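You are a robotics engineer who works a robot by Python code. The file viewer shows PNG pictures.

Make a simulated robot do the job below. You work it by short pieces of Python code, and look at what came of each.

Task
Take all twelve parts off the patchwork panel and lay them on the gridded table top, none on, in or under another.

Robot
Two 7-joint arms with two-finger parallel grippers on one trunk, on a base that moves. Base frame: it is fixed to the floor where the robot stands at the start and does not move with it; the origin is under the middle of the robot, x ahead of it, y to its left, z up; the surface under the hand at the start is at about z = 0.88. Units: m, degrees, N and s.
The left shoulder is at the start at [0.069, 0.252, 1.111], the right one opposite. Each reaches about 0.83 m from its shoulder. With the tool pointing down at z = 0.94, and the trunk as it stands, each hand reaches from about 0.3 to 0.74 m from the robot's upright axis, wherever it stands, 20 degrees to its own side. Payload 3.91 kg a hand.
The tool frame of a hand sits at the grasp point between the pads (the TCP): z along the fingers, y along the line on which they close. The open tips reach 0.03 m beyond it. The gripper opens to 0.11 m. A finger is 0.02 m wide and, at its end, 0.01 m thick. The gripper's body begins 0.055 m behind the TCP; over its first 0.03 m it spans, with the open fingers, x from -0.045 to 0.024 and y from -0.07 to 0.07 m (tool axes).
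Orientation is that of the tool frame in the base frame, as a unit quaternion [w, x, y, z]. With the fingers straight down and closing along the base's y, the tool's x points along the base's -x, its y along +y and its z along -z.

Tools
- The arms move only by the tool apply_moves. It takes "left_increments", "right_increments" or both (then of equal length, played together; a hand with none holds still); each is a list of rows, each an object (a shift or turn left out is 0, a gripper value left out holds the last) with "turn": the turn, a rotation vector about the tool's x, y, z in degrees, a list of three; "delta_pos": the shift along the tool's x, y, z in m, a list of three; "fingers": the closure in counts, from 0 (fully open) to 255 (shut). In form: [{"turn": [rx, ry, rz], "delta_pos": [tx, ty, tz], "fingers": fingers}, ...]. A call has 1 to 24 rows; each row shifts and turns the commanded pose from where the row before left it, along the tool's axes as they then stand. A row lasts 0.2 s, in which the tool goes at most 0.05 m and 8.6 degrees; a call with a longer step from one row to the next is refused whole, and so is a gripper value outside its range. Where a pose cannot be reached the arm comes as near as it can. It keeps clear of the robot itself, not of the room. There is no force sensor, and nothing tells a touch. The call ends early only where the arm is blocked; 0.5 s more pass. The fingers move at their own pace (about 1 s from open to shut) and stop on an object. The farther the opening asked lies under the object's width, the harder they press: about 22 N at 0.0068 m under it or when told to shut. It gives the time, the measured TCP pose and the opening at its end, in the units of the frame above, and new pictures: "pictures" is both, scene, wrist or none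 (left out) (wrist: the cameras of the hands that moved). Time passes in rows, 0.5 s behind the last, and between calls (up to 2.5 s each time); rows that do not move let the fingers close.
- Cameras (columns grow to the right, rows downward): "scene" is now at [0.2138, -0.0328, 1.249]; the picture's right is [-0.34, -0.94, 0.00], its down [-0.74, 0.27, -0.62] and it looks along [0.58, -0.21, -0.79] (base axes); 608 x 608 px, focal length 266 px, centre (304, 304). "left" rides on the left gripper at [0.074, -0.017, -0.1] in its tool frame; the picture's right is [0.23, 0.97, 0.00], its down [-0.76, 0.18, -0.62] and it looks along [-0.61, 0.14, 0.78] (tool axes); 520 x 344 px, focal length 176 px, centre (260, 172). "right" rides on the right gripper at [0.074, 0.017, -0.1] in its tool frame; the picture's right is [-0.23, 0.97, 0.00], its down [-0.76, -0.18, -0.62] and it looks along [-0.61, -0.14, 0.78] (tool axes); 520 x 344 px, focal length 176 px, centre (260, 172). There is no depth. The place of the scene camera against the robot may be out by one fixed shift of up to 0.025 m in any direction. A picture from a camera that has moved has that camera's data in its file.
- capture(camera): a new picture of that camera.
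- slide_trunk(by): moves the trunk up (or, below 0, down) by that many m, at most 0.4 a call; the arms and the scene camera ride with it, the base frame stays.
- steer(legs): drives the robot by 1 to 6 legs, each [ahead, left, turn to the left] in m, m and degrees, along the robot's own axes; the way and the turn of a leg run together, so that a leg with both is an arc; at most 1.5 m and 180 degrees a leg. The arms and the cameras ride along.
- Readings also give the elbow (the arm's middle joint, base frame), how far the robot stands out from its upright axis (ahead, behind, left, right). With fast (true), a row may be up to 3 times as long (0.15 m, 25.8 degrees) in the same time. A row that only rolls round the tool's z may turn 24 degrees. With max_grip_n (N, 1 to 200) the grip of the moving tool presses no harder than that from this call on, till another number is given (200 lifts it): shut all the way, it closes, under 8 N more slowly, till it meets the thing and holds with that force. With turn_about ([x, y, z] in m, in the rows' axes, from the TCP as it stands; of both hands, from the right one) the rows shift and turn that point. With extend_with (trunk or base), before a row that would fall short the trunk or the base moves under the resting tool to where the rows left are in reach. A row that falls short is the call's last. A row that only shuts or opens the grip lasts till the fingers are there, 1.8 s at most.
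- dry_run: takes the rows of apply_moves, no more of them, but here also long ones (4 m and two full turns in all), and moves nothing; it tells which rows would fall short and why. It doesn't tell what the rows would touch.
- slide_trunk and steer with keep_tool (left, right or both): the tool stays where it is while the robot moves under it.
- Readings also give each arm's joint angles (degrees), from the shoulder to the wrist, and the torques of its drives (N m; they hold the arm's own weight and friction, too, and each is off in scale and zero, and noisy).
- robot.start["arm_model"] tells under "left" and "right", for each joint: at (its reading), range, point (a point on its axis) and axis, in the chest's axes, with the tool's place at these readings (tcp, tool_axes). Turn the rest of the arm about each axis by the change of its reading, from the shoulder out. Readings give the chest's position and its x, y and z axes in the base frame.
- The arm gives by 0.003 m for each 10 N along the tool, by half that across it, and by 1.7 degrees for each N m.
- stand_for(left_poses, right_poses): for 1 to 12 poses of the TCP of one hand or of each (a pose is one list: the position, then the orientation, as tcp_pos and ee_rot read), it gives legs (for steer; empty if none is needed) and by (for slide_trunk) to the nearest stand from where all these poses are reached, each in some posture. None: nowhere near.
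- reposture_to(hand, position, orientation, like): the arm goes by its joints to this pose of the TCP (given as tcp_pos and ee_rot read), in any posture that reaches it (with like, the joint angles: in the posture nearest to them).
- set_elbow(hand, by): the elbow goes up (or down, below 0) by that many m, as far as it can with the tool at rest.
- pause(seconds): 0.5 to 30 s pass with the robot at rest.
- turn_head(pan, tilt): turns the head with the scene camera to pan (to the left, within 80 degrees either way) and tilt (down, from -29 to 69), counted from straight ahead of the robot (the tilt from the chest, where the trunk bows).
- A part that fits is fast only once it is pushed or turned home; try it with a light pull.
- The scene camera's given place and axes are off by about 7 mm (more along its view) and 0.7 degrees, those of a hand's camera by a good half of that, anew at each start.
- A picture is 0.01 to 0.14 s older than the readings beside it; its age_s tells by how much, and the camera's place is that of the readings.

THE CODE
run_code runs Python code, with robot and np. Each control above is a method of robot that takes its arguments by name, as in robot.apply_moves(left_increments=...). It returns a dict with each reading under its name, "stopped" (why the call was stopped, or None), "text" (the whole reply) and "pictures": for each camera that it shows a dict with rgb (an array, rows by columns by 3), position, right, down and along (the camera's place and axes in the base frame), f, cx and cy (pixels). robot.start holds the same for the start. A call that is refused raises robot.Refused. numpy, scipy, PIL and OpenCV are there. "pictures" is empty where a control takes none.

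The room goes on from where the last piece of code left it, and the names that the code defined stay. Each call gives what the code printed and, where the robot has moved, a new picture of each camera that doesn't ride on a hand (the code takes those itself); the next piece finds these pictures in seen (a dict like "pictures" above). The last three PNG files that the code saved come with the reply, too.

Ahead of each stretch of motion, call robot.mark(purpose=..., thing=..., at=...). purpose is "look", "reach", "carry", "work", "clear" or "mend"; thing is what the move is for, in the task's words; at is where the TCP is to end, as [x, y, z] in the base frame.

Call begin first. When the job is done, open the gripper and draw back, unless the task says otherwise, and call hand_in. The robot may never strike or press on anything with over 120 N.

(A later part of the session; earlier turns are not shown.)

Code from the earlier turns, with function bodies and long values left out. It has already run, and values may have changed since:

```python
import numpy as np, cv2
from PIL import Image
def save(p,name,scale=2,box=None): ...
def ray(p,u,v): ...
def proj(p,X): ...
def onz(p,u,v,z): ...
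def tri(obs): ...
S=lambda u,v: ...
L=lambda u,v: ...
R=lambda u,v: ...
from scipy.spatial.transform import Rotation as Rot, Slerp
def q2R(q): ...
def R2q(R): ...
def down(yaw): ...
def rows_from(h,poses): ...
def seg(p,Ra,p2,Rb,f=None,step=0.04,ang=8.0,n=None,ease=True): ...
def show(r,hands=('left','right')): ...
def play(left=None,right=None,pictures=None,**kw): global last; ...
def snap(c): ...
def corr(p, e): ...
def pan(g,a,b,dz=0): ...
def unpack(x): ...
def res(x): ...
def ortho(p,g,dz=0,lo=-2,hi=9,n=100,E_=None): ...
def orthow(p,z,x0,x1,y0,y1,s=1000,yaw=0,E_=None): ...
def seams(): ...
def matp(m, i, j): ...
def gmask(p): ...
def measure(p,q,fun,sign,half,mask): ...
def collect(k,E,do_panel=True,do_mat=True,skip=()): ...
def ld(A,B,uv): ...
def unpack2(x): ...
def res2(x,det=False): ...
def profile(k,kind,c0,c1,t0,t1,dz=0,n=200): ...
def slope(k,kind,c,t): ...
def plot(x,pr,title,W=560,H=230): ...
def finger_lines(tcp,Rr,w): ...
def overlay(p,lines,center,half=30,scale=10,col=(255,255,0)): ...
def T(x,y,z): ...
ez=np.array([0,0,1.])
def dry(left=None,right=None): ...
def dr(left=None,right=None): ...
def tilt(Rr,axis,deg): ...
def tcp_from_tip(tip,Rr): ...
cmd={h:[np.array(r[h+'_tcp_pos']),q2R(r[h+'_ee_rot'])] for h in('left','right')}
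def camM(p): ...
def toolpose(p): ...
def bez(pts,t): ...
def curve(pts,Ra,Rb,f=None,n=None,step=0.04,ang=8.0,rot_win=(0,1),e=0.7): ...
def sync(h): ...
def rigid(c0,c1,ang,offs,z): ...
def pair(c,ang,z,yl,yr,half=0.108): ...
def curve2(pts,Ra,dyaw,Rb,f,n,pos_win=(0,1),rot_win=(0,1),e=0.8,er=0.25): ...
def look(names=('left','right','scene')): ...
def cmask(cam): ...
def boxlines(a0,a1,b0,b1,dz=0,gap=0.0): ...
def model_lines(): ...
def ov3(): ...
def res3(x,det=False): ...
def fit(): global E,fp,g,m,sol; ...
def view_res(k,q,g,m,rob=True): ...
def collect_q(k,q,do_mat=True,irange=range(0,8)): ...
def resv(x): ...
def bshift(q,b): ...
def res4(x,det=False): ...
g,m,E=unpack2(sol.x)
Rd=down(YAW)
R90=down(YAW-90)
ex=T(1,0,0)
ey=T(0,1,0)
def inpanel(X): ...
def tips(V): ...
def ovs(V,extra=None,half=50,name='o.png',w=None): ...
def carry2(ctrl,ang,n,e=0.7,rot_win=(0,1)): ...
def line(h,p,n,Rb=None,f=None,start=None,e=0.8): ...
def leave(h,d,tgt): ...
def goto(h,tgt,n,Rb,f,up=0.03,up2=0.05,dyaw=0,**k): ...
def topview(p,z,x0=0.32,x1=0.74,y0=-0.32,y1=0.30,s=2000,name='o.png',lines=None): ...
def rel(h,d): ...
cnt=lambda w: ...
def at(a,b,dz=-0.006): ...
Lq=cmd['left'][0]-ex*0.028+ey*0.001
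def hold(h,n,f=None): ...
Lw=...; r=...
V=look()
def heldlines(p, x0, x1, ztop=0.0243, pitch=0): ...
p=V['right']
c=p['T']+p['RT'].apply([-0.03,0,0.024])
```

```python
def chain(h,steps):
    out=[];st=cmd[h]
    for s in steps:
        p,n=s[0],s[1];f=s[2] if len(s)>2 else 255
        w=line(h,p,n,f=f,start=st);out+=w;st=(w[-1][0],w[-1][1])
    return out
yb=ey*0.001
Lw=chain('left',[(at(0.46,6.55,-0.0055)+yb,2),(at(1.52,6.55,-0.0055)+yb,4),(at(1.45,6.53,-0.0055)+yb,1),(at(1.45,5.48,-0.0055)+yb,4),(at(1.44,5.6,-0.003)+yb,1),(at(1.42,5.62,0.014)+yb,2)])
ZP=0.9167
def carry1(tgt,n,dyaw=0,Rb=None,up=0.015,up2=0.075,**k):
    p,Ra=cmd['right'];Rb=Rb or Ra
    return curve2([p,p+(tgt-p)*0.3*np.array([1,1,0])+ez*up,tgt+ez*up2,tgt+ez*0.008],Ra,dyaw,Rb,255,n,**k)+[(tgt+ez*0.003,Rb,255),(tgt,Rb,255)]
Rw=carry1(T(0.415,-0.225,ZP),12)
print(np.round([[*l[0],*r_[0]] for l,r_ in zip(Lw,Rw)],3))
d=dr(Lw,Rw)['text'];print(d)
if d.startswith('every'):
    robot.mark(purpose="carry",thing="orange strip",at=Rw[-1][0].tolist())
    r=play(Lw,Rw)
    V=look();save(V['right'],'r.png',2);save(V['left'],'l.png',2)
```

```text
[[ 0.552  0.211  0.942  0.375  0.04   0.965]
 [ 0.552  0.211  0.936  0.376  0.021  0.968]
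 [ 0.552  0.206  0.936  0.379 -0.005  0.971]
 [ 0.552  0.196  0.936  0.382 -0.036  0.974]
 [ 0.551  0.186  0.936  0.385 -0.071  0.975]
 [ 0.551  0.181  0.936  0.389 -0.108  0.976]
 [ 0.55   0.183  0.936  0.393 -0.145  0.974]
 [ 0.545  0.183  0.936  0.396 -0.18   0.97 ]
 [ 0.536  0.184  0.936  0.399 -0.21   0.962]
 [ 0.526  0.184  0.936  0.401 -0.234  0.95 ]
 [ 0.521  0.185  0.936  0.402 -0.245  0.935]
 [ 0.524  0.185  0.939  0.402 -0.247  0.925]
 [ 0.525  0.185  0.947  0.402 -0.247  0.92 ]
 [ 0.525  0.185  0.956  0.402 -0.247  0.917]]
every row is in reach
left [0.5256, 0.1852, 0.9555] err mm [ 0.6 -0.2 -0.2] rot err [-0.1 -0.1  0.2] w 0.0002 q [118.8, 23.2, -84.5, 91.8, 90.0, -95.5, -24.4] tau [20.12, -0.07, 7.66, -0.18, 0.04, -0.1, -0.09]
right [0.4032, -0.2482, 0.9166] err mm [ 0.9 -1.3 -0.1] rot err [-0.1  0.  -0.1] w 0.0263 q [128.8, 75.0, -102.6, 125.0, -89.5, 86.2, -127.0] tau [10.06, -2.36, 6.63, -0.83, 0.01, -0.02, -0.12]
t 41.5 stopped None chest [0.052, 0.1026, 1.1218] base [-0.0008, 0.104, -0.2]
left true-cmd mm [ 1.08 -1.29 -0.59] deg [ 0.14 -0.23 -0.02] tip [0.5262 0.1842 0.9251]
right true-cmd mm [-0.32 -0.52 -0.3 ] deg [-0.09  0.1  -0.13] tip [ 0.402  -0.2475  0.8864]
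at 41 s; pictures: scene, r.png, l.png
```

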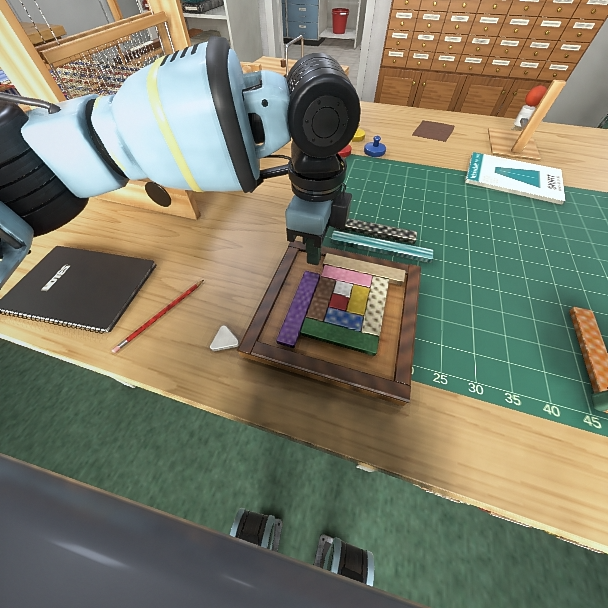

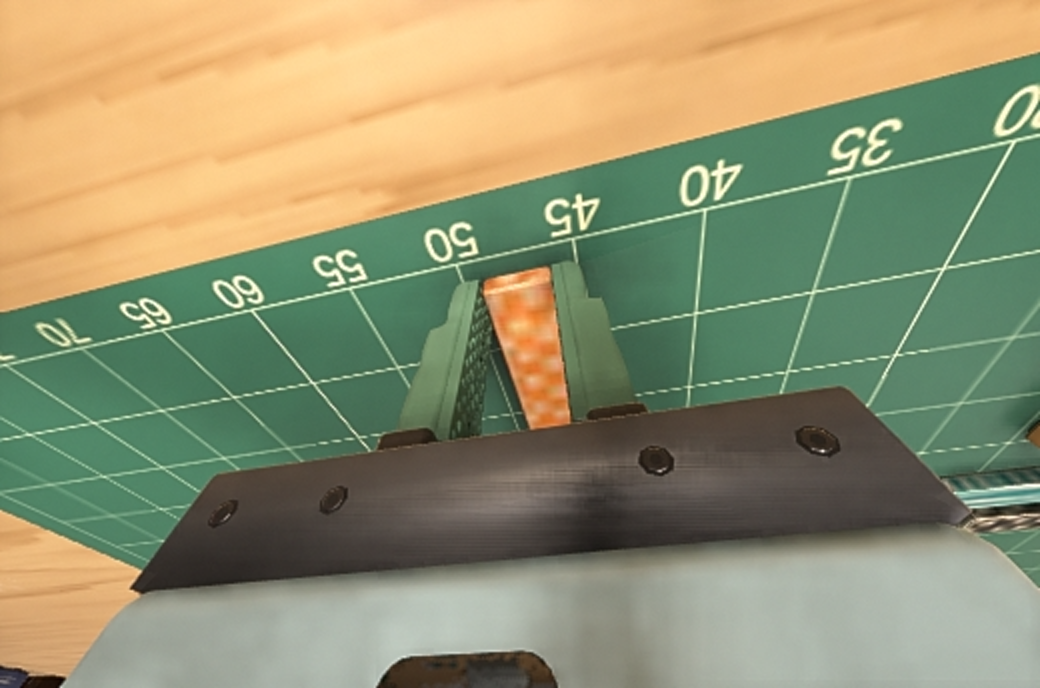

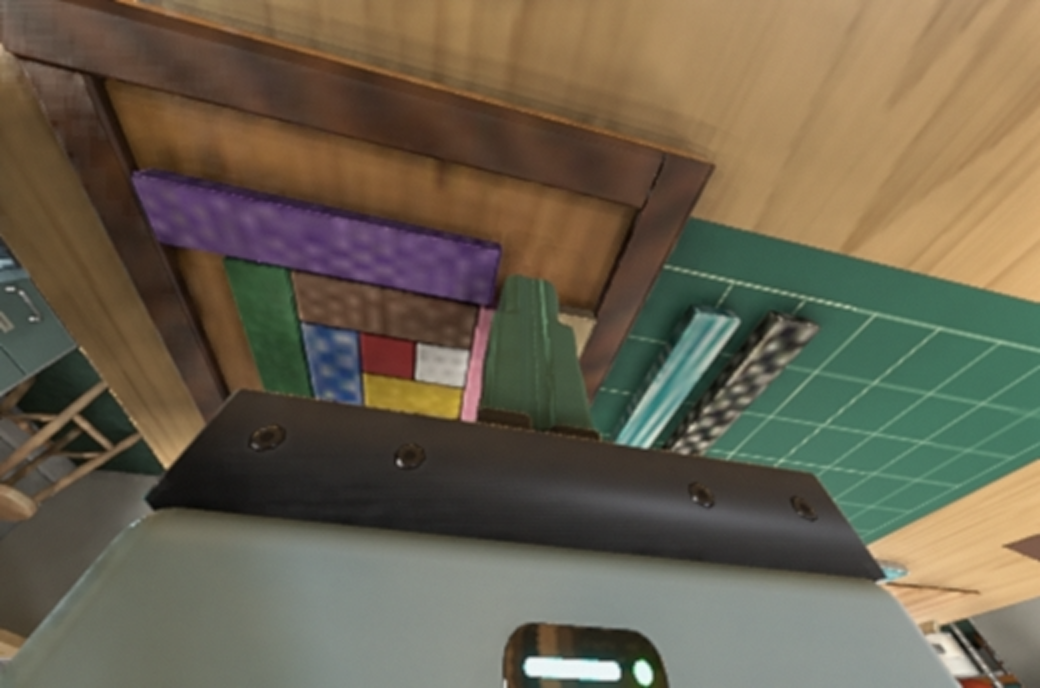

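```python
def release(w=0.042,toward=None):
    p,Ra=cmd['right'];f=cnt(w)
    t=np.zeros(3) if toward is None else toward
    return [(p,Ra,f)]*3+curve2([p,p+ez*0.022,p+ez*0.035+t],Ra,0,Ra,f,3)
Rw=release(0.044,ey*0.005)
p=cmd['left'][0];park=T(0.51,0.325,0.98)
Lw=curve2([p,p+ez*0.02+ey*0.02,park],R90,0,R90,255,6)
robot.mark(purpose="clear",thing="orange strip",at=Rw[-1][0].tolist())
r=play(Lw,Rw)
def panelview(p,name='o.png',n=110,grid=True):
    im=ortho(p,g,lo=-1,hi=8,n=n).copy()
    if grid:
        for i in range(8):
            for j in range(8): cv2.drawMarker(im,((i+1)*n,(8-j)*n),(255,255,0),cv2.MARKER_CROSS,12,1)
    Image.fromarray(im).save(name)
V=look(('scene',));panelview(V['scene'])
```

```text
left [0.5272, 0.2951, 0.9763] err mm [ 0.5 -2.1 -3.7] rot err [-0.1 -0.1  0.2] w 0.0002 q [120.3, 39.0, -82.5, 98.1, 92.2, -98.1, -33.6] tau [18.89, 0.31, 7.7, -0.32, -0.17, -0.17, -0.13]
right [0.4033, -0.2413, 0.9477] err mm [ 0.7  0.6 -4. ] rot err [-0.1  0.  -0.2] w 0.0433 q [131.6, 74.2, -99.4, 125.3, -85.5, 90.4, -125.9] tau [10.29, -3.4, 7.33, -1.51, -0.01, -0.03, -0.05]
t 43.1 stopped None chest [0.0511, 0.104, 1.1218] base [-0.0008, 0.104, -0.2]
at 43 s; pictures: scene, o.png
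```

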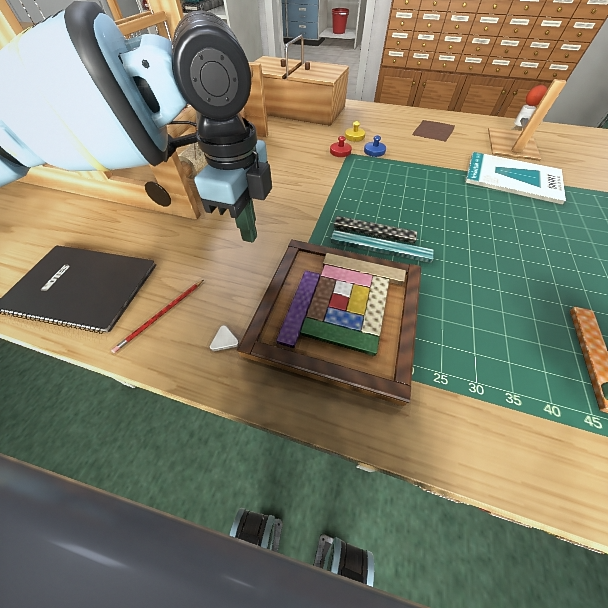

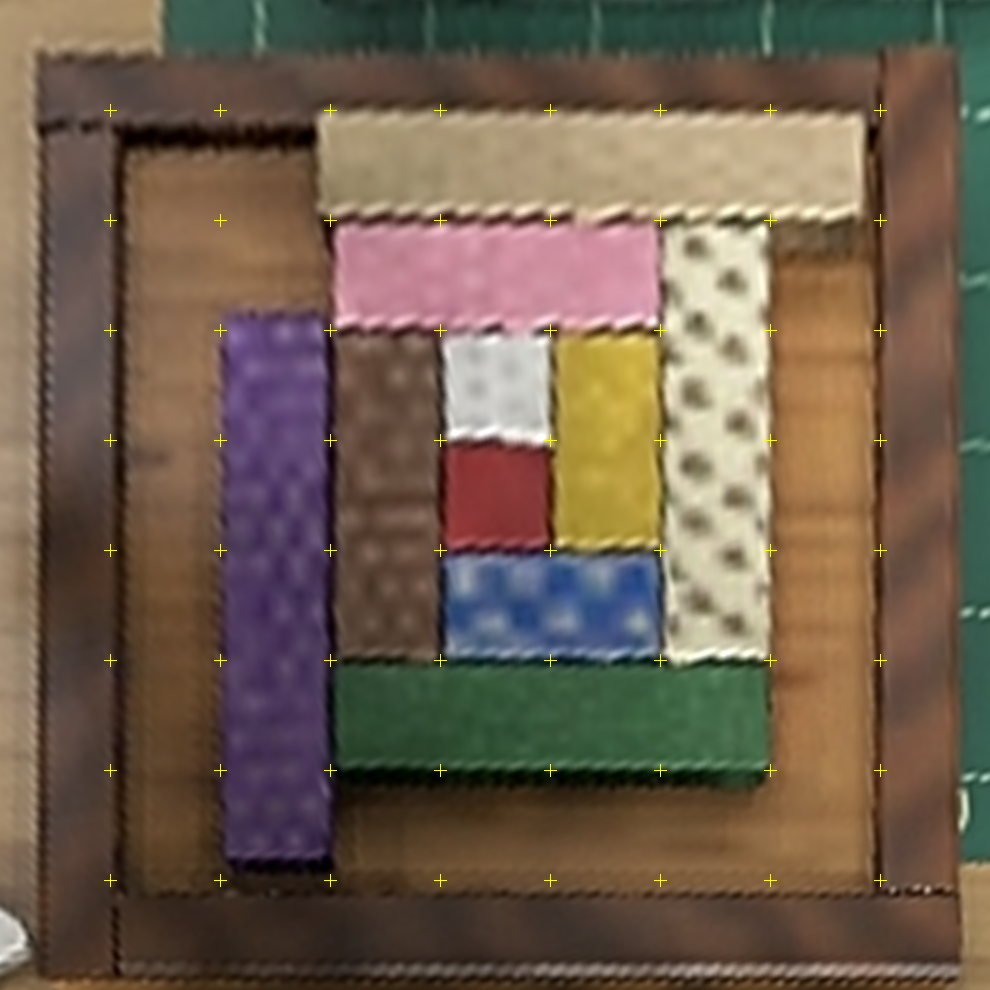

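```python
print(r['text'])
V=look(('left','right'))
print(robot.capture(camera='right')['text'])
```

```text
clock: 43.1
left_tcp_pos: [0.5272, 0.2951, 0.9763]
left_ee_rot: [0.001, 0.725, 0.689, 0.0]
left_width: 0.0002
left_joint angles: [120.3, 39.0, -82.5, 98.1, 92.2, -98.1, -33.6]
left_joint torques: [18.89, 0.31, 7.7, -0.32, -0.17, -0.17, -0.13]
left_elbow: [0.3484, 0.54, 1.1244]
right_tcp_pos: [0.4033, -0.2413, 0.9477]
right_ee_rot: [0.0, 0.029, 1.0, -0.001]
right_width: 0.0433
right_joint angles: [131.6, 74.2, -99.4, 125.3, -85.5, 90.4, -125.9]
right_joint torques: [10.29, -3.4, 7.33, -1.51, -0.01, -0.03, -0.05]
right_elbow: [0.1833, -0.4595, 1.133]
left joints allow a turn about the tool's z of: [130.0, -200.0]
right joints allow a turn about the tool's z of: [290.0, -40.0]
trunk travel left (down, up): [-0.376, 0.138]
robot x, y, heading: [-0.0008, 0.104, -0.2]
stands out: [0.584, 0.299, 0.508, 0.634]
chest position: [0.0511, 0.104, 1.1218]
chest axes: [[0.8759, 0.0001, -0.4826], [-0.0001, 1.0, 0.0001], [0.4826, 0.0, 0.8759]]
head pan, tilt: [15.0, 55.1]
left true-cmd mm [ 0.95 -3.12 -1.1 ] deg [-0.04 -0.19 -0.09] tip [0.5277 0.2941 0.9489]
right true-cmd mm [-0.12  0.75 -2.31] deg [-0.08  0.03 -0.01] tip [ 0.4025 -0.2412  0.9194]
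taken
at 43 s; pictures: none, as the robot has not moved
```

```python
Rp=at(6.53,6.5,-0.0057)
Rw=goto('right',Rp,14,R90,cnt(0.044),up=0.04,dyaw=-90,rot_win=(0,0.92))
print(np.round([r_[0] for r_ in Rw],3))
d=dr(None,Rw)['text'];print(d)
if d.startswith('every'):
    robot.mark(purpose="reach",thing="tan strip",at=Rp.tolist())
    r=play(None,Rw)
    V=look(('right',));tips(V);ovs(V,half=60)
```

```text
[[ 0.406 -0.235  0.956]
 [ 0.412 -0.222  0.962]
 [ 0.421 -0.204  0.967]
 [ 0.432 -0.181  0.972]
 [ 0.445 -0.155  0.976]
 [ 0.459 -0.127  0.978]
 [ 0.474 -0.098  0.979]
 [ 0.488 -0.069  0.978]
 [ 0.502 -0.04   0.976]
 [ 0.515 -0.014  0.973]
 [ 0.526  0.008  0.968]
 [ 0.535  0.026  0.961]
 [ 0.54   0.038  0.953]
 [ 0.542  0.04   0.945]
 [ 0.542  0.04   0.94 ]
 [ 0.542  0.04   0.936]]
every row is in reach
right [0.5415, 0.0391, 0.9352] err mm [-0.4 -1.4 -0.8] rot err [ 0.3 -0.2 -0.1] w 0.0437 q [127.7, 18.8, -100.6, 86.2, -81.0, 82.7, -20.7] tau [19.38, 0.47, 7.87, -2.08, 0.04, 0.01, -0.05]
t 46.6 stopped None chest [0.051, 0.1023, 1.1235] base [-0.0008, 0.104, -0.2]
right true-cmd mm [-1.33  0.11 -0.43] deg [ 0.35 -0.06 -0.03] tip [0.5406 0.0407 0.9055]
right tip a,b,dz(mm) [ 6.522  6.453 -6.132]
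at 47 s; pictures: scene, o.png
```

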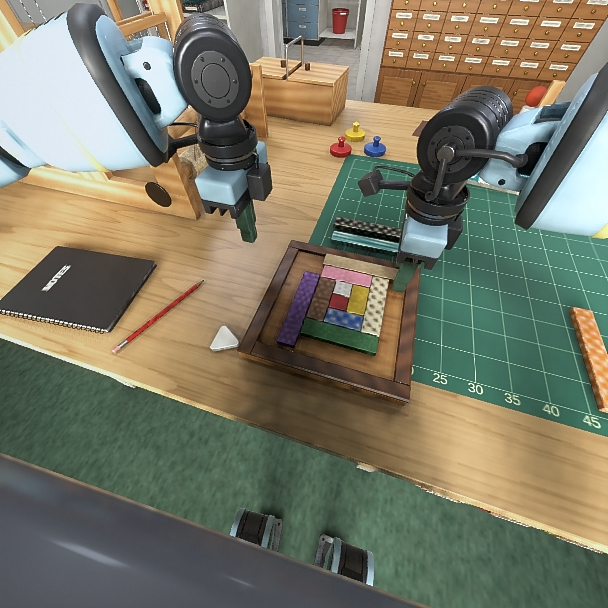

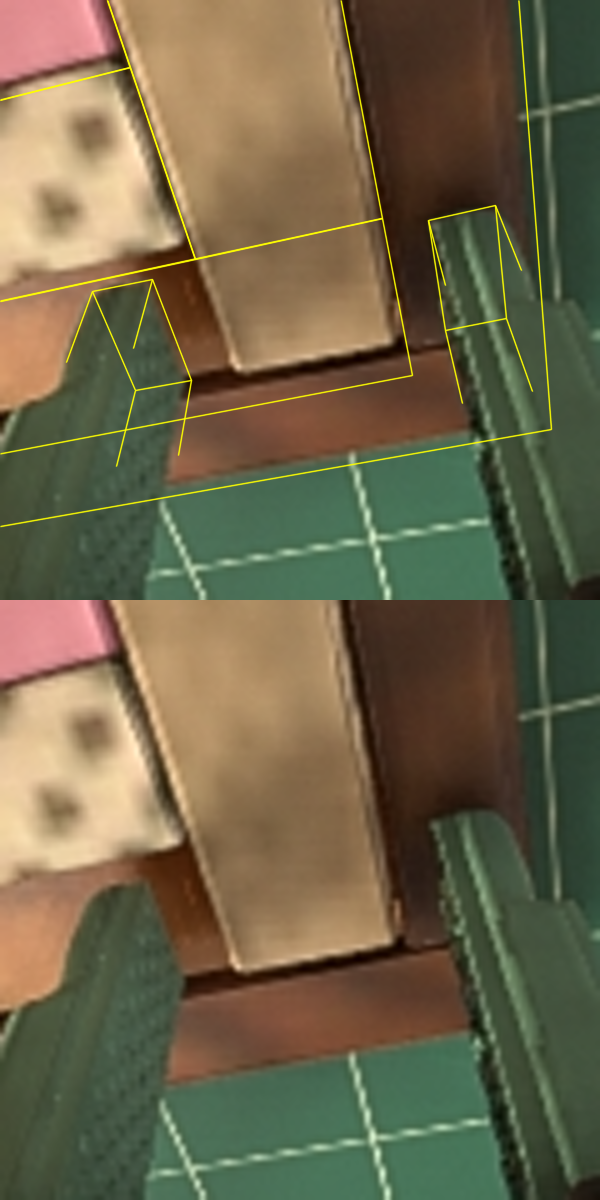

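```python
def grip(thing,w0):
    robot.mark(purpose="reach",thing=thing,at=cmd['right'][0].tolist())
    r=play(None,hold('right',1,255))
    ok=abs(r['right_width']-w0)<0.004
    if not ok: print('UNEXPECTED WIDTH')
    return ok
def liftcarry(tgt,n,dyaw=0,Rb=None,lift=0.02,**k):
    p,Ra=cmd['right'];Rb=Rb or Ra
    W=[(p+ez*0.004,Ra,255),(p+ez*0.011,Ra,255),(p+ez*lift,Ra,255)];p=p+ez*lift
    return W+curve2([p,p+(tgt-p)*0.1*np.array([1,1,0])+ez*0.035,tgt+ez*0.085,tgt+ez*0.008],Ra,dyaw,Rb,255,n,e=0.6,**k)+[(tgt+ez*0.003,Rb,255),(tgt,Rb,255)]
def run(purpose,thing,Lw,Rw):
    d=dr(Lw,Rw)['text']
    if not d.startswith('every'): print(d);return None
    robot.mark(purpose=purpose,thing=thing,at=(Rw or Lw)[-1][0].tolist())
    return play(Lw,Rw)
if grip("tan strip",0.0263):
    Rw=liftcarry(T(0.54,-0.175,ZP+0.0004),14,90,Rd,rot_win=(0,0.86),er=0.2)
    print(np.round([r_[0] for r_ in Rw],3))
    r=run("carry","tan strip",None,Rw)
V=look(('right',));save(V['right'],'r.png',2)
```

```text
right [0.5415, 0.0392, 0.9354] err mm [-0.4 -1.3 -0.6] rot err [ 0.2 -0.2 -0.1] w 0.0266 q [127.7, 18.8, -100.6, 86.2, -81.0, 82.7, -20.7] tau [19.19, -0.56, 7.44, -2.01, 0.04, 0.03, -0.16]
t 47.4 stopped None chest [0.0509, 0.1023, 1.1235] base [-0.0008, 0.104, -0.2]
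[[ 0.542  0.04   0.94 ]
 [ 0.542  0.04   0.947]
 [ 0.542  0.04   0.956]
 [ 0.542  0.033  0.963]
 [ 0.541  0.02   0.969]
 [ 0.54   0.002  0.974]
 [ 0.539 -0.018  0.979]
 [ 0.538 -0.041  0.981]
 [ 0.537 -0.066  0.983]
 [ 0.535 -0.091  0.983]
 [ 0.534 -0.117  0.98 ]
 [ 0.533 -0.141  0.976]
 [ 0.532 -0.163  0.97 ]
 [ 0.531 -0.182  0.96 ]
 [ 0.53  -0.196  0.948]
 [ 0.53  -0.202  0.935]
 [ 0.53  -0.204  0.925]
 [ 0.53  -0.204  0.92 ]
 [ 0.53  -0.204  0.917]]
right [0.5297, -0.206, 0.9158] err mm [-0.1 -2.3 -1.3] rot err [ 0.1  0.2 -0.2] w 0.0266 q [123.5, 53.3, -97.9, 97.8, -87.4, 85.6, -132.5] tau [13.84, -1.54, 7.29, -1.83, 0.01, 0.0, -0.19]
t 51.4 stopped None chest [0.0507, 0.1024, 1.1238] base [-0.0008, 0.104, -0.2]
right true-cmd mm [-0.96 -1.55 -1.24] deg [ 0.07  0.24 -0.12] tip [ 0.5288 -0.2052  0.8859]
at 51 s; pictures: scene, r.png
```

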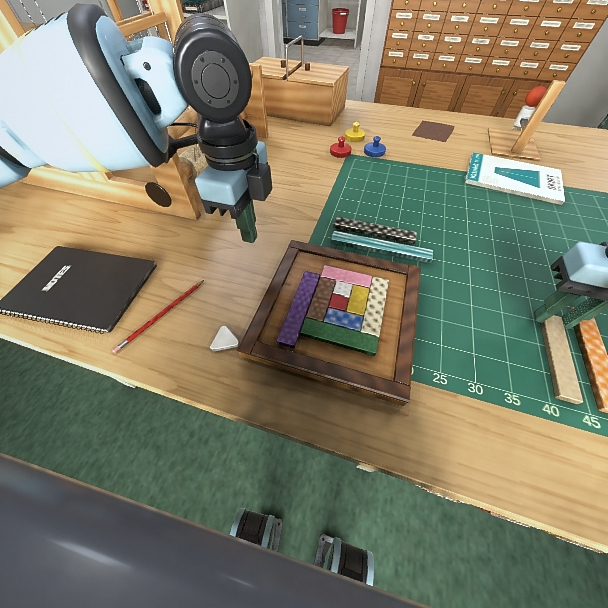

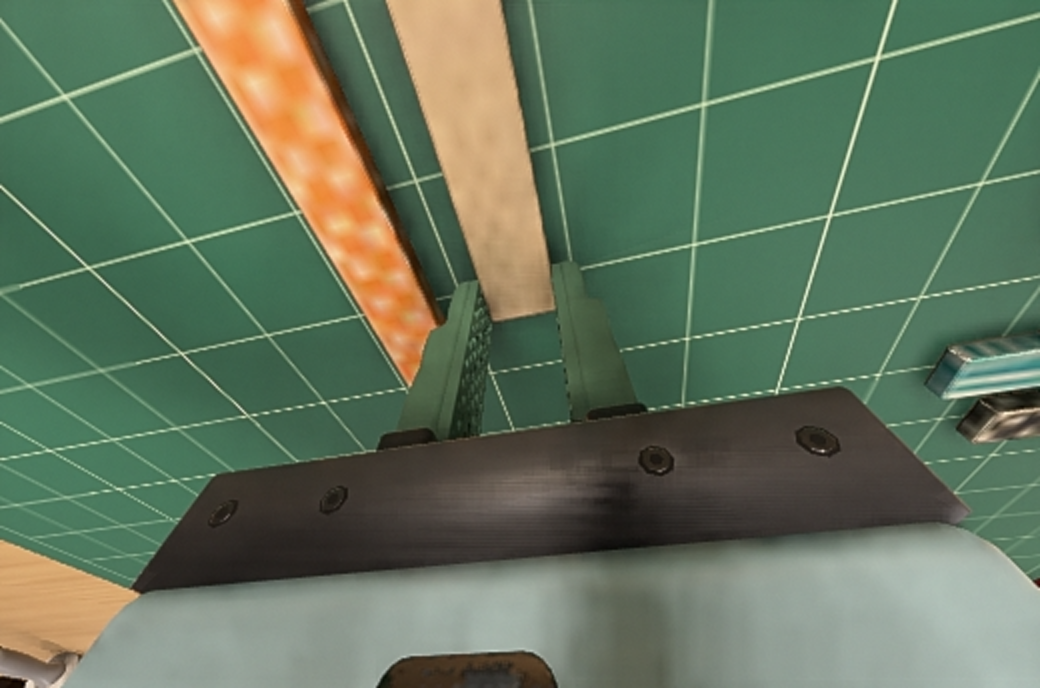

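```python
def release(w=0.038,toward=None):
    p,Ra=cmd['right'];f=cnt(w)
    t=np.zeros(3) if toward is None else toward
    return [(p,Ra,f)]*2+curve2([p,p+ez*0.02,p+ez*0.03+t],Ra,0,Ra,f,3)
r=run("clear","tan strip",None,release(0.038,ey*0.004))
Rp=at(1.5,0.46,-0.0062)
Rw=goto('right',Rp,14,Rd,cnt(0.044),up=0.04,up2=0.055,e=0.6)
print(np.round([r_[0] for r_ in Rw],3))
r=run("reach","purple strip",None,Rw)
V=look(('right',));tips(V);ovs(V,half=60)
```

```text
right [0.5329, -0.1993, 0.9478] err mm [2.8 0.4 0.7] rot err [ 0.3 -0.2 -0.2] w 0.0378 q [125.9, 52.9, -96.0, 97.8, -85.7, 88.7, -132.0] tau [15.72, -1.8, 8.18, -1.34, 0.0, 0.02, -0.1]
t 53.2 stopped None chest [0.0509, 0.1023, 1.1237] base [-0.0008, 0.104, -0.2]
[[ 0.525 -0.186  0.953]
 [ 0.517 -0.165  0.959]
 [ 0.507 -0.139  0.965]
 [ 0.495 -0.109  0.97 ]
 [ 0.482 -0.075  0.973]
 [ 0.469 -0.039  0.976]
 [ 0.454 -0.002  0.978]
 [ 0.44   0.035  0.978]
 [ 0.426  0.071  0.977]
 [ 0.413  0.105  0.975]
 [ 0.402  0.135  0.971]
 [ 0.392  0.161  0.965]
 [ 0.384  0.181  0.957]
 [ 0.381  0.19   0.944]
 [ 0.381  0.19   0.94 ]
 [ 0.381  0.19   0.935]]
right [0.3828, 0.1874, 0.9353] err mm [ 1.9 -2.5 -0.2] rot err [ 0.3 -0.2 -0.2] w 0.0432 q [128.4, 0.2, -95.9, 99.8, -82.0, 82.4, -78.0] tau [15.72, 0.27, 7.83, -2.02, -0.06, 0.04, -0.09]
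t 56.7 stopped None chest [0.0522, 0.102, 1.1193] base [-0.0008, 0.104, -0.2]
right true-cmd mm [ 0.78 -1.56 -0.05] deg [ 0.26 -0.25 -0.16] tip [0.3818 0.1885 0.9054]
right tip a,b,dz(mm) [ 1.549  0.495 -6.251]
at 57 s; pictures: scene, o.png
```

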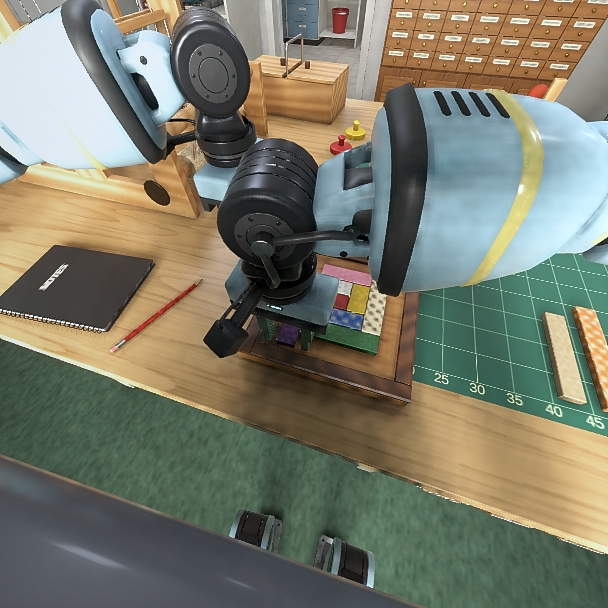

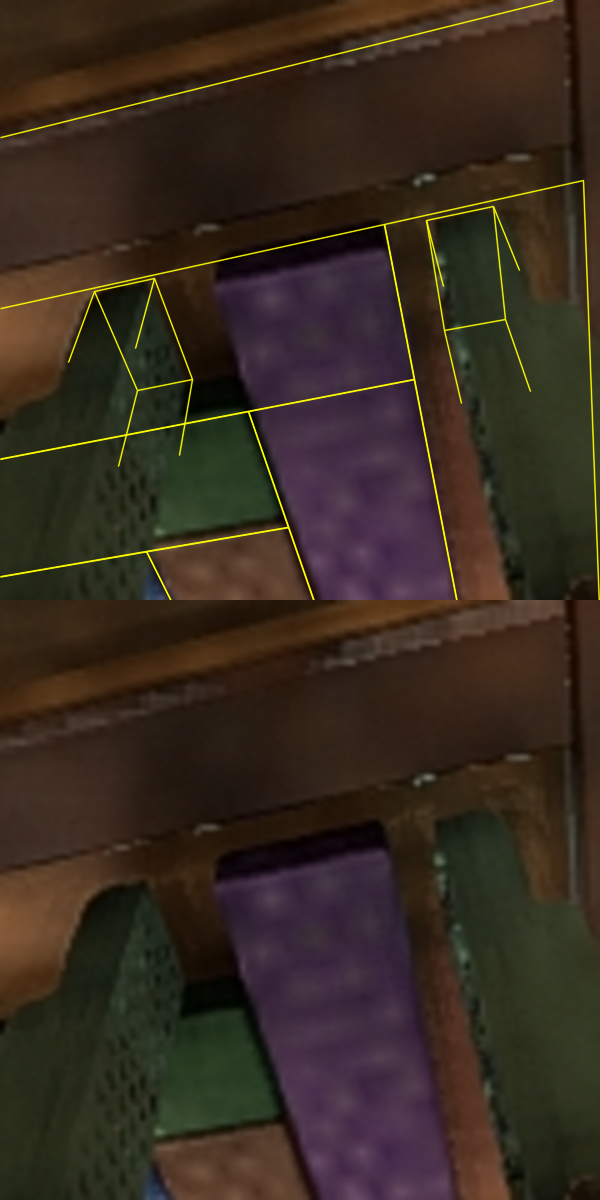

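```python
def grip(thing,w0,shift=None):
    p,Ra=cmd['right']
    W=hold('right',1,255) if shift is None else [(p+shift,Ra,255)]*2
    robot.mark(purpose="reach",thing=thing,at=W[-1][0].tolist())
    r=play(None,W)
    ok=abs(r['right_width']-w0)<0.004
    if not ok: print('UNEXPECTED WIDTH')
    return ok
if grip("purple strip",0.0263,ey*0.0012):
    Rw=liftcarry(T(0.417,-0.123,ZP-0.0002),14)
    r=run("carry","purple strip",None,Rw)
V=look(('right',));save(V['right'],'r.png',2)
```

```text
right [0.382, 0.1881, 0.9354] err mm [ 1.1 -3.  -0.1] rot err [ 0.5 -0.2 -0.2] w 0.0266 q [128.3, -0.1, -95.8, 99.5, -82.1, 82.4, -77.9] tau [15.41, 1.99, 8.11, -1.92, 0.05, 0.02, -0.13]
t 57.2 stopped None chest [0.0522, 0.102, 1.1193] base [-0.0008, 0.104, -0.2]
right [0.4104, -0.1465, 0.9157] err mm [ 0.6 -1.3 -0.8] rot err [ 0.3 -0.4 -0.2] w 0.0265 q [124.5, 59.0, -98.2, 126.8, -89.8, 85.2, -109.1] tau [12.02, -1.87, 6.81, -0.71, 0.17, -0.27, -0.16]
t 61.4 stopped None chest [0.0506, 0.1029, 1.1236] base [-0.0008, 0.104, -0.2]
right true-cmd mm [-0.44 -1.79 -1.83] deg [ 0.26 -0.29 -0.24] tip [ 0.4095 -0.1468  0.8847]
at 61 s; pictures: scene, r.png
```

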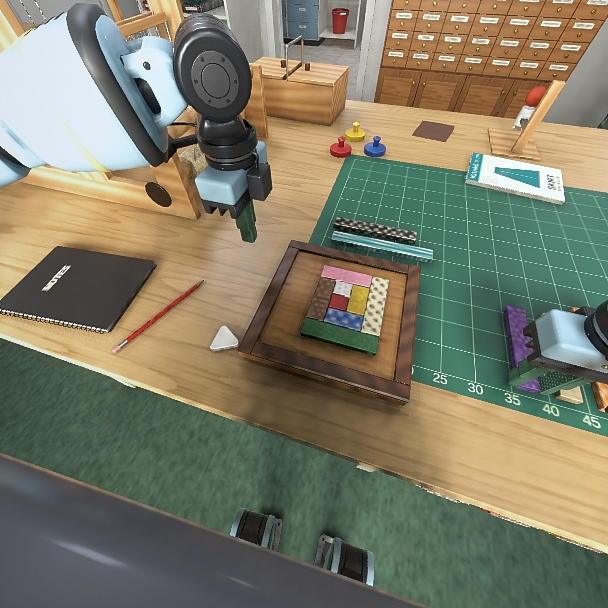

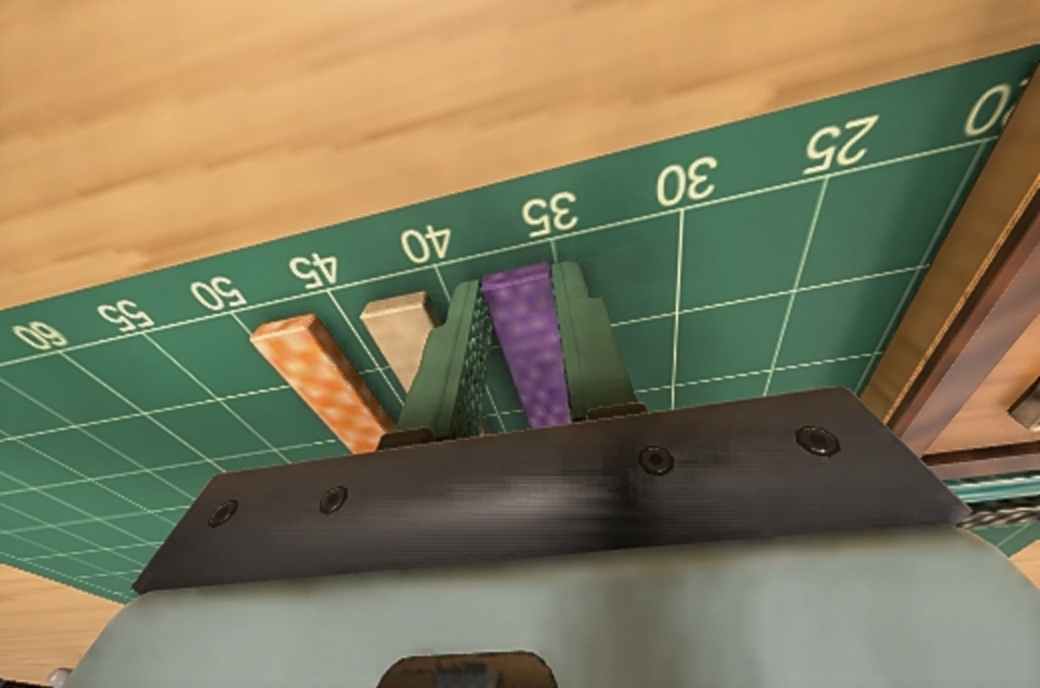

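```python
r=run("clear","purple strip",None,release(0.038,ey*0.004))
Rp=at(6.54,1.46,-0.006)
Rw=goto('right',Rp,13,R90,255,up=0.04,up2=0.055,dyaw=-90,rot_win=(0,0.95),er=0.2)
print(np.round([r_[0] for r_ in Rw],3))
r=run("reach","green strip",None,Rw)
V=look(('right',));tips(V);ovs(V,half=60)
```

```text
right [0.4112, -0.1435, 0.9439] err mm [ 1.2 -2.3 -2.6] rot err [ 0.2  0.2 -0.2] w 0.0377 q [130.3, 58.3, -98.0, 126.3, -84.1, 87.7, -109.1] tau [12.59, -2.39, 7.08, -2.0, -0.04, 0.01, -0.1]
t 63.2 stopped None chest [0.0515, 0.1026, 1.1205] base [-0.0008, 0.104, -0.2]
[[ 0.41  -0.137  0.951]
 [ 0.409 -0.128  0.957]
 [ 0.409 -0.114  0.964]
 [ 0.408 -0.096  0.969]
 [ 0.407 -0.076  0.974]
 [ 0.406 -0.054  0.977]
 [ 0.405 -0.032  0.978]
 [ 0.404 -0.01   0.977]
 [ 0.403  0.011  0.974]
 [ 0.402  0.028  0.968]
 [ 0.402  0.041  0.96 ]
 [ 0.401  0.047  0.951]
 [ 0.401  0.048  0.945]
 [ 0.401  0.048  0.94 ]
 [ 0.401  0.048  0.936]]
right [0.4006, 0.0466, 0.9345] err mm [-0.6 -1.1 -1.2] rot err [0.1 0.1 0.2] w 0.0 q [130.5, 24.0, -100.0, 117.1, -82.8, 80.5, 4.5] tau [15.99, 0.25, 7.62, -1.73, 0.01, 0.0, -0.09]
t 66.5 stopped None chest [0.0504, 0.1031, 1.1218] base [-0.0008, 0.104, -0.2]
right true-cmd mm [-1.63 -0.07 -1.22] deg [0.06 0.09 0.28] tip [0.3995 0.0477 0.9045]
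right tip a,b,dz(mm) [ 6.545  1.4   -7.217]
at 67 s; pictures: scene, o.png
```

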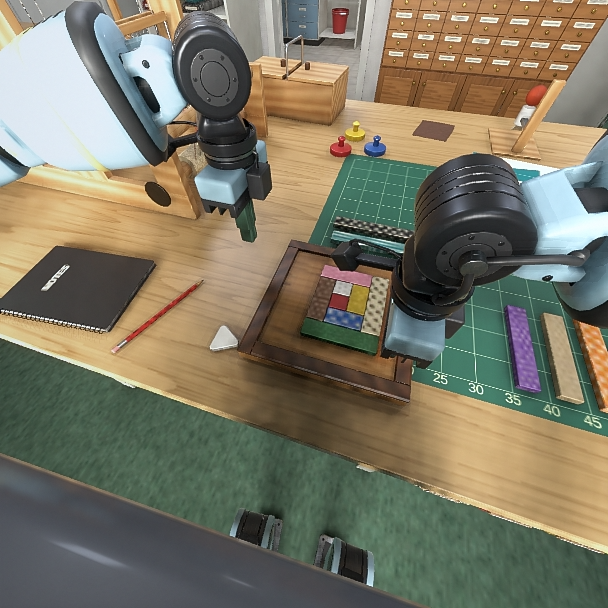

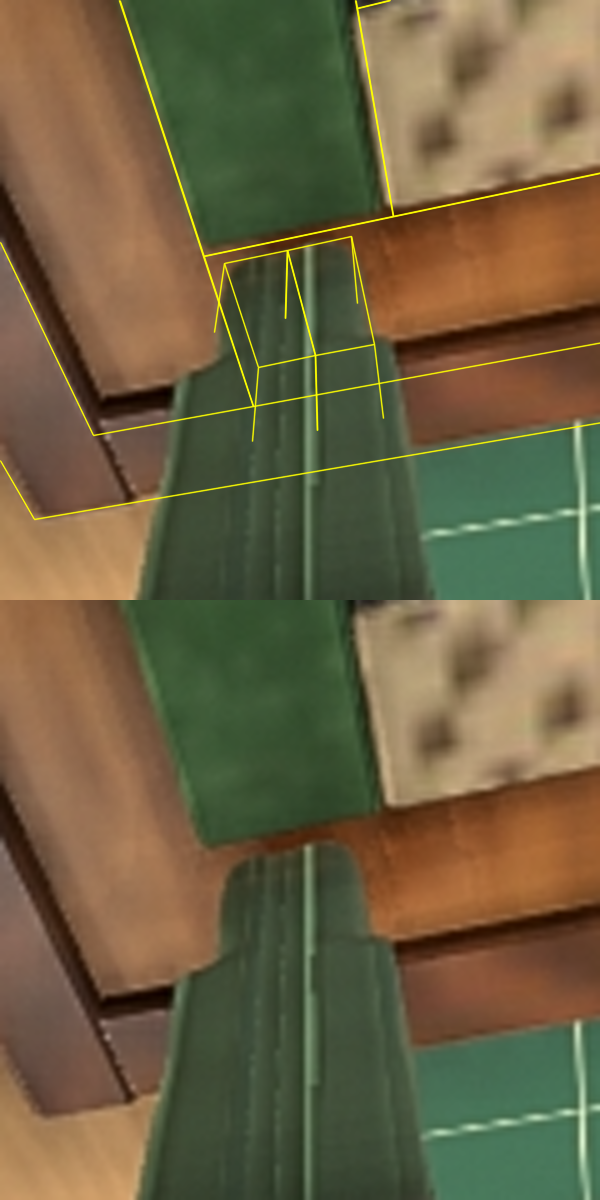

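```python
Rw=chain('right',[(at(5.38,1.48,-0.0058),4),(at(5.47,1.50,-0.0058),1),(at(5.47,2.54,-0.0058),4),(at(5.47,2.42,-0.003),1),(at(5.45,2.38,0.014),2)])
r=run("work","green and cream strips",None,Rw)
V=look(('right','scene'));tips(V)
a_=ortho(V['scene'],g,lo=-1,hi=8,n=90).copy();b_=ortho(V['right'],g,lo=-1,hi=8,n=90).copy()
for im in(a_,b_):
    for i in range(8):
        for j in range(8): cv2.drawMarker(im,((i+1)*90,(8-j)*90),(255,255,0),cv2.MARKER_CROSS,12,1)
Image.fromarray(np.hstack([a_,b_])).save('o.png')
```

```text
right [0.4297, 0.0768, 0.9544] err mm [ 1.2  0.  -1.3] rot err [0.1 0.1 0.2] w 0.0 q [131.0, 18.7, -98.0, 107.7, -80.0, 82.6, 0.4] tau [16.57, 0.48, 7.88, -2.06, 0.07, 0.11, -0.12]
t 69.3 stopped None chest [0.051, 0.1032, 1.1248] base [-0.0008, 0.104, -0.2]
right true-cmd mm [ 0.18  0.16 -0.17] deg [0.17 0.04 0.31] tip [0.4287 0.077  0.9255]
right tip a,b,dz(mm) [ 5.441  2.385 13.827]
at 69 s; pictures: scene, o.png
```

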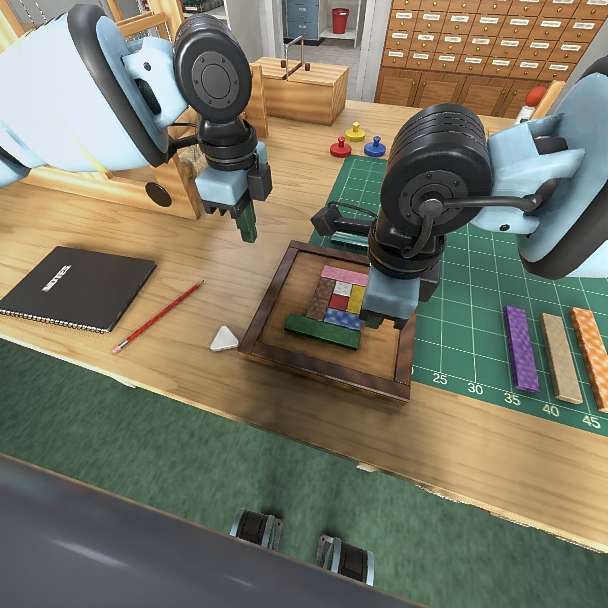

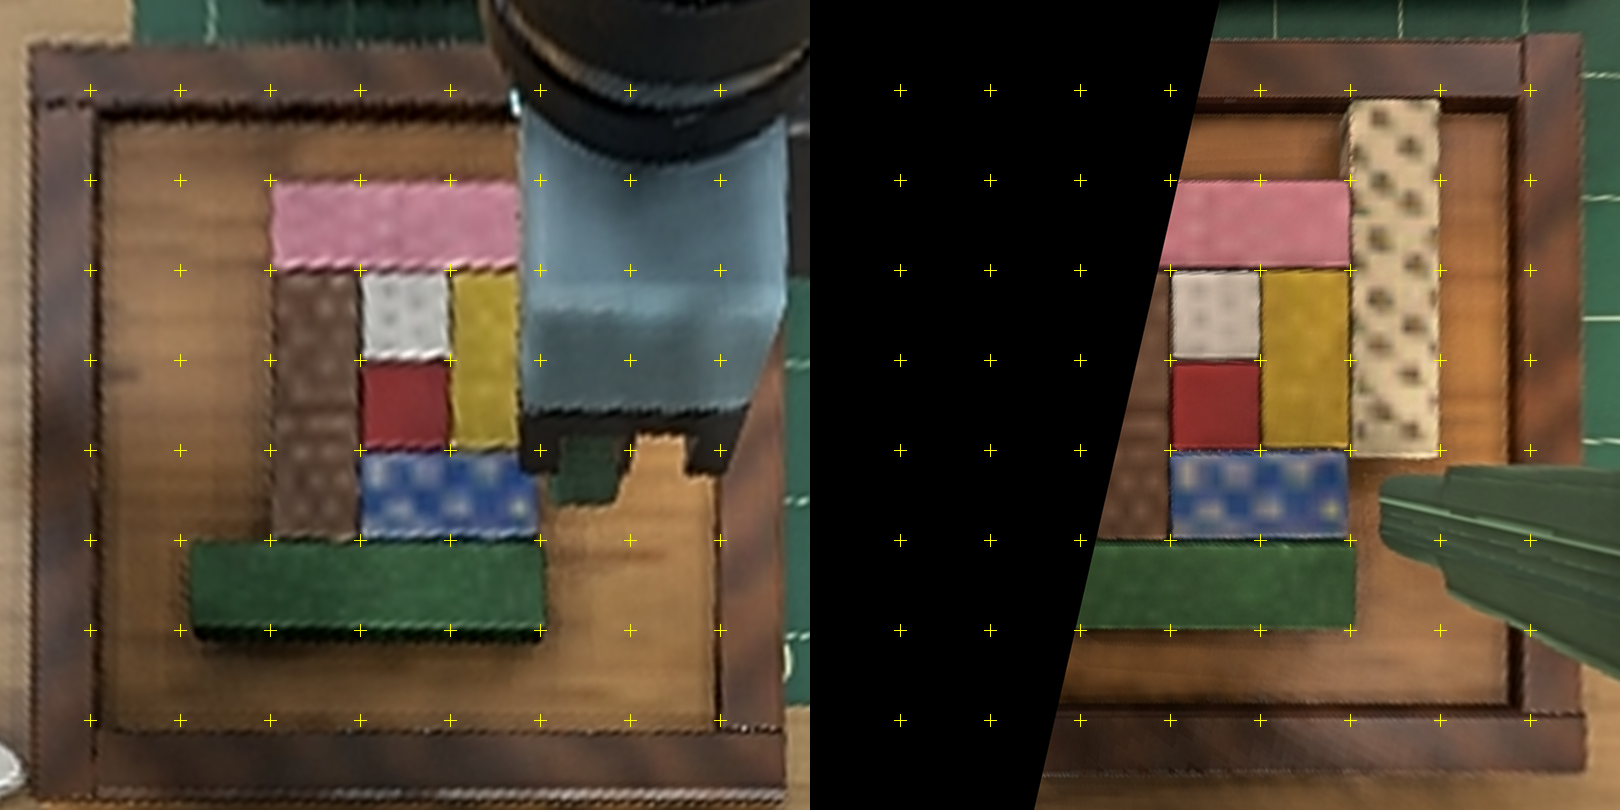

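```python
Rp=at(1.44,1.5,-0.0075)
Rw=goto('right',Rp,7,R90,cnt(0.044),up=0.01,up2=0.035)
print(np.round([r_[0] for r_ in Rw],3))
r=run("reach","green strip",None,Rw)
V=look(('right',));tips(V);ovs(V,half=60)
```

```text
[[0.427 0.085 0.958]
 [0.424 0.102 0.961]
 [0.421 0.125 0.963]
 [0.417 0.149 0.962]
 [0.413 0.171 0.959]
 [0.411 0.186 0.951]
 [0.41  0.19  0.943]
 [0.41  0.19  0.939]
 [0.41  0.19  0.934]]
right [0.4094, 0.187, 0.9348] err mm [-0.6 -3.   0.6] rot err [ 0.1 -0.1 -0.2] w 0.0431 q [128.7, -0.3, -98.3, 94.2, -80.5, 80.9, 6.2] tau [16.94, 0.98, 8.27, -1.65, -0.01, -0.04, -0.1]
t 71.4 stopped None chest [0.0512, 0.1032, 1.1245] base [-0.0008, 0.104, -0.2]
right true-cmd mm [ 0.7  -0.65 -1.15] deg [0.18 0.15 0.04] tip [0.4106 0.1894 0.903 ]
right tip a,b,dz(mm) [ 1.459  1.523 -8.646]
at 71 s; pictures: scene, o.png
```

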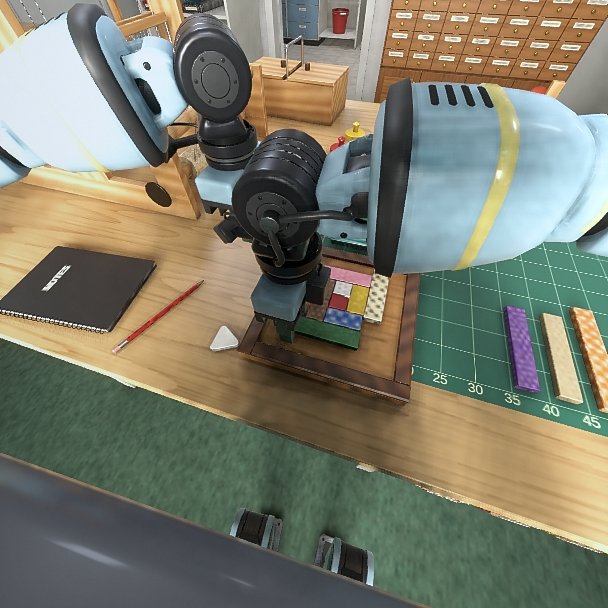

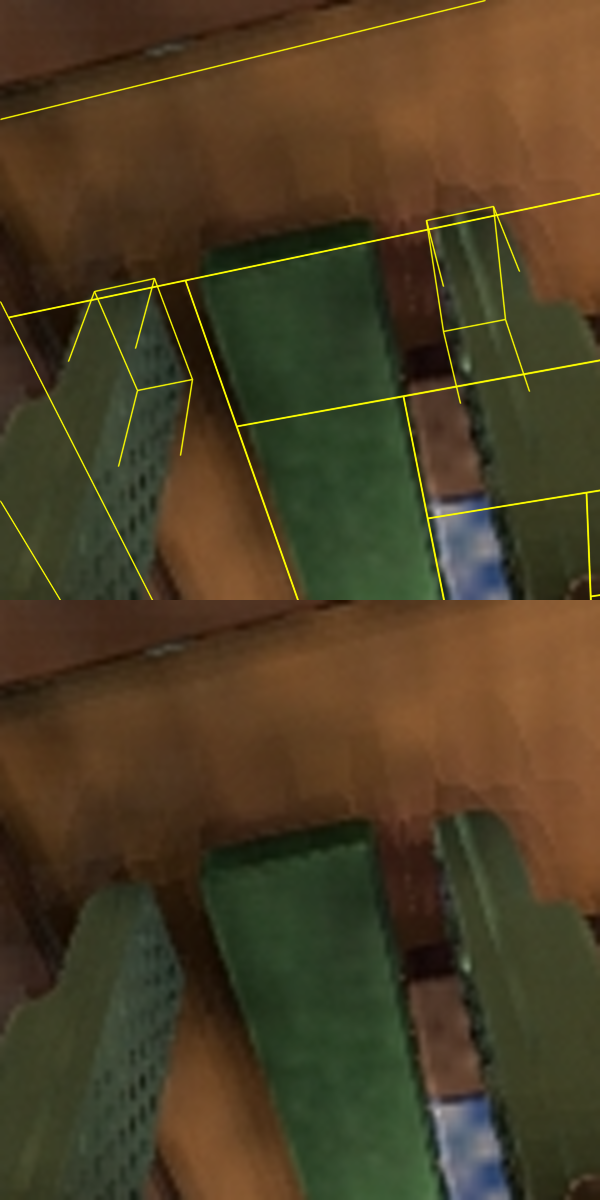

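```python
zpick=cmd['right'][0][2]
if grip("green strip",0.0263):
    Rw=liftcarry(T(0.418,-0.072,zpick-0.0185),14,90,Rd,rot_win=(0,0.88),er=0.2)
    r=run("carry","green strip",None,Rw)
V=look(('right',));save(V['right'],'r.png',2)
```

```text
right [0.4092, 0.187, 0.9349] err mm [-0.8 -3.   0.7] rot err [ 0.1 -0.1 -0.2] w 0.0263 q [128.7, -0.3, -98.3, 94.2, -80.5, 81.0, 6.2] tau [17.05, 0.75, 8.38, -1.77, 0.0, 0.05, -0.08]
t 72.2 stopped None chest [0.0512, 0.1032, 1.1245] base [-0.0008, 0.104, -0.2]
right [0.4134, -0.0953, 0.9139] err mm [-0.1 -1.  -1.8] rot err [ 0.1 -0.1 -0. ] w 0.0263 q [124.4, 49.9, -96.6, 125.2, -88.8, 85.8, -101.7] tau [13.67, -1.11, 7.53, -1.43, 0.03, 0.09, -0.17]
t 76.3 stopped None chest [0.0519, 0.103, 1.1181] base [-0.0008, 0.104, -0.2]
right true-cmd mm [ 1.06 -2.31 -1.29] deg [-0.02  0.02 -0.04] tip [ 0.4146 -0.0966  0.8844]
at 76 s; pictures: scene, r.png
```

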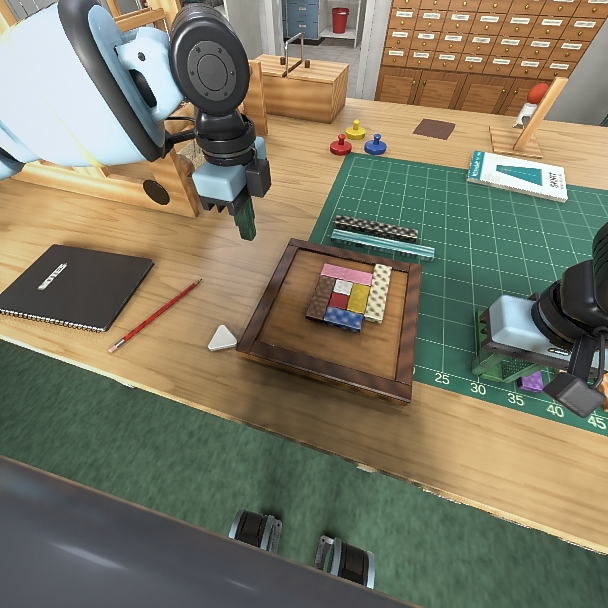

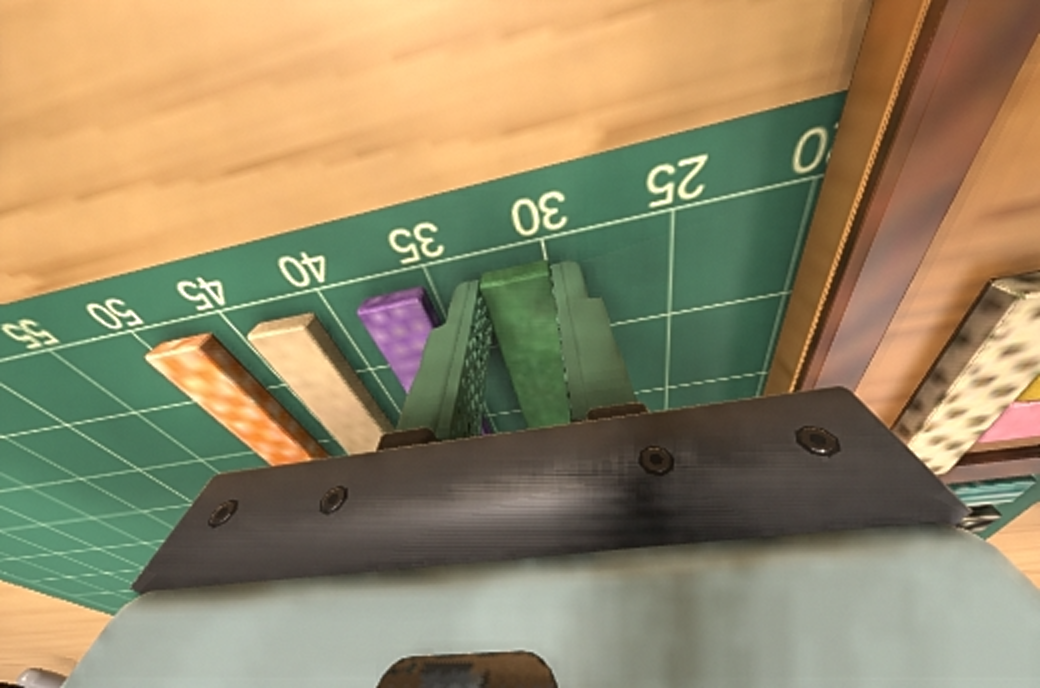

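```python
r=run("clear","green strip",None,release(0.038,ey*0.003))
Rp=at(5.48,6.55,-0.0057)
Rw=goto('right',Rp,10,Rd,cnt(0.044),up=0.045,up2=0.055)
print(np.round([r_[0] for r_ in Rw],3))
r=run("reach","cream strip",None,Rw)
V=look(('right',));tips(V);ovs(V,half=60)
```

```text
right [0.4143, -0.0931, 0.945] err mm [ 0.6 -1.8 -0.7] rot err [ 0.1 -0.1 -0. ] w 0.0375 q [127.1, 49.4, -93.8, 124.9, -84.7, 88.7, -101.6] tau [14.58, -0.62, 7.15, -1.71, 0.12, 0.1, -0.15]
t 78.0 stopped None chest [0.0519, 0.103, 1.1181] base [-0.0008, 0.104, -0.2]
[[ 0.418 -0.086  0.952]
 [ 0.428 -0.073  0.962]
 [ 0.443 -0.055  0.97 ]
 [ 0.461 -0.033  0.976]
 [ 0.481 -0.008  0.979]
 [ 0.501  0.016  0.979]
 [ 0.52   0.039  0.975]
 [ 0.535  0.057  0.966]
 [ 0.543  0.068  0.954]
 [ 0.545  0.07   0.945]
 [ 0.545  0.07   0.94 ]
 [ 0.545  0.07   0.936]]
right [0.5462, 0.0683, 0.9342] err mm [ 1.3 -1.4 -1.8] rot err [ 0.2 -0.1 -0. ] w 0.0437 q [123.9, 14.3, -93.7, 81.5, -85.2, 88.0, -109.8] tau [19.43, 0.33, 7.58, -1.7, -0.07, -0.04, -0.15]
t 80.7 stopped None chest [0.0511, 0.1018, 1.1155] base [-0.0008, 0.104, -0.2]
right true-cmd mm [ 1.61 -0.51 -1.08] deg [ 0.07 -0.01 -0.01] tip [0.5465 0.0692 0.9049]
right tip a,b,dz(mm) [ 5.494  6.609 -6.778]
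at 81 s; pictures: scene, o.png
```

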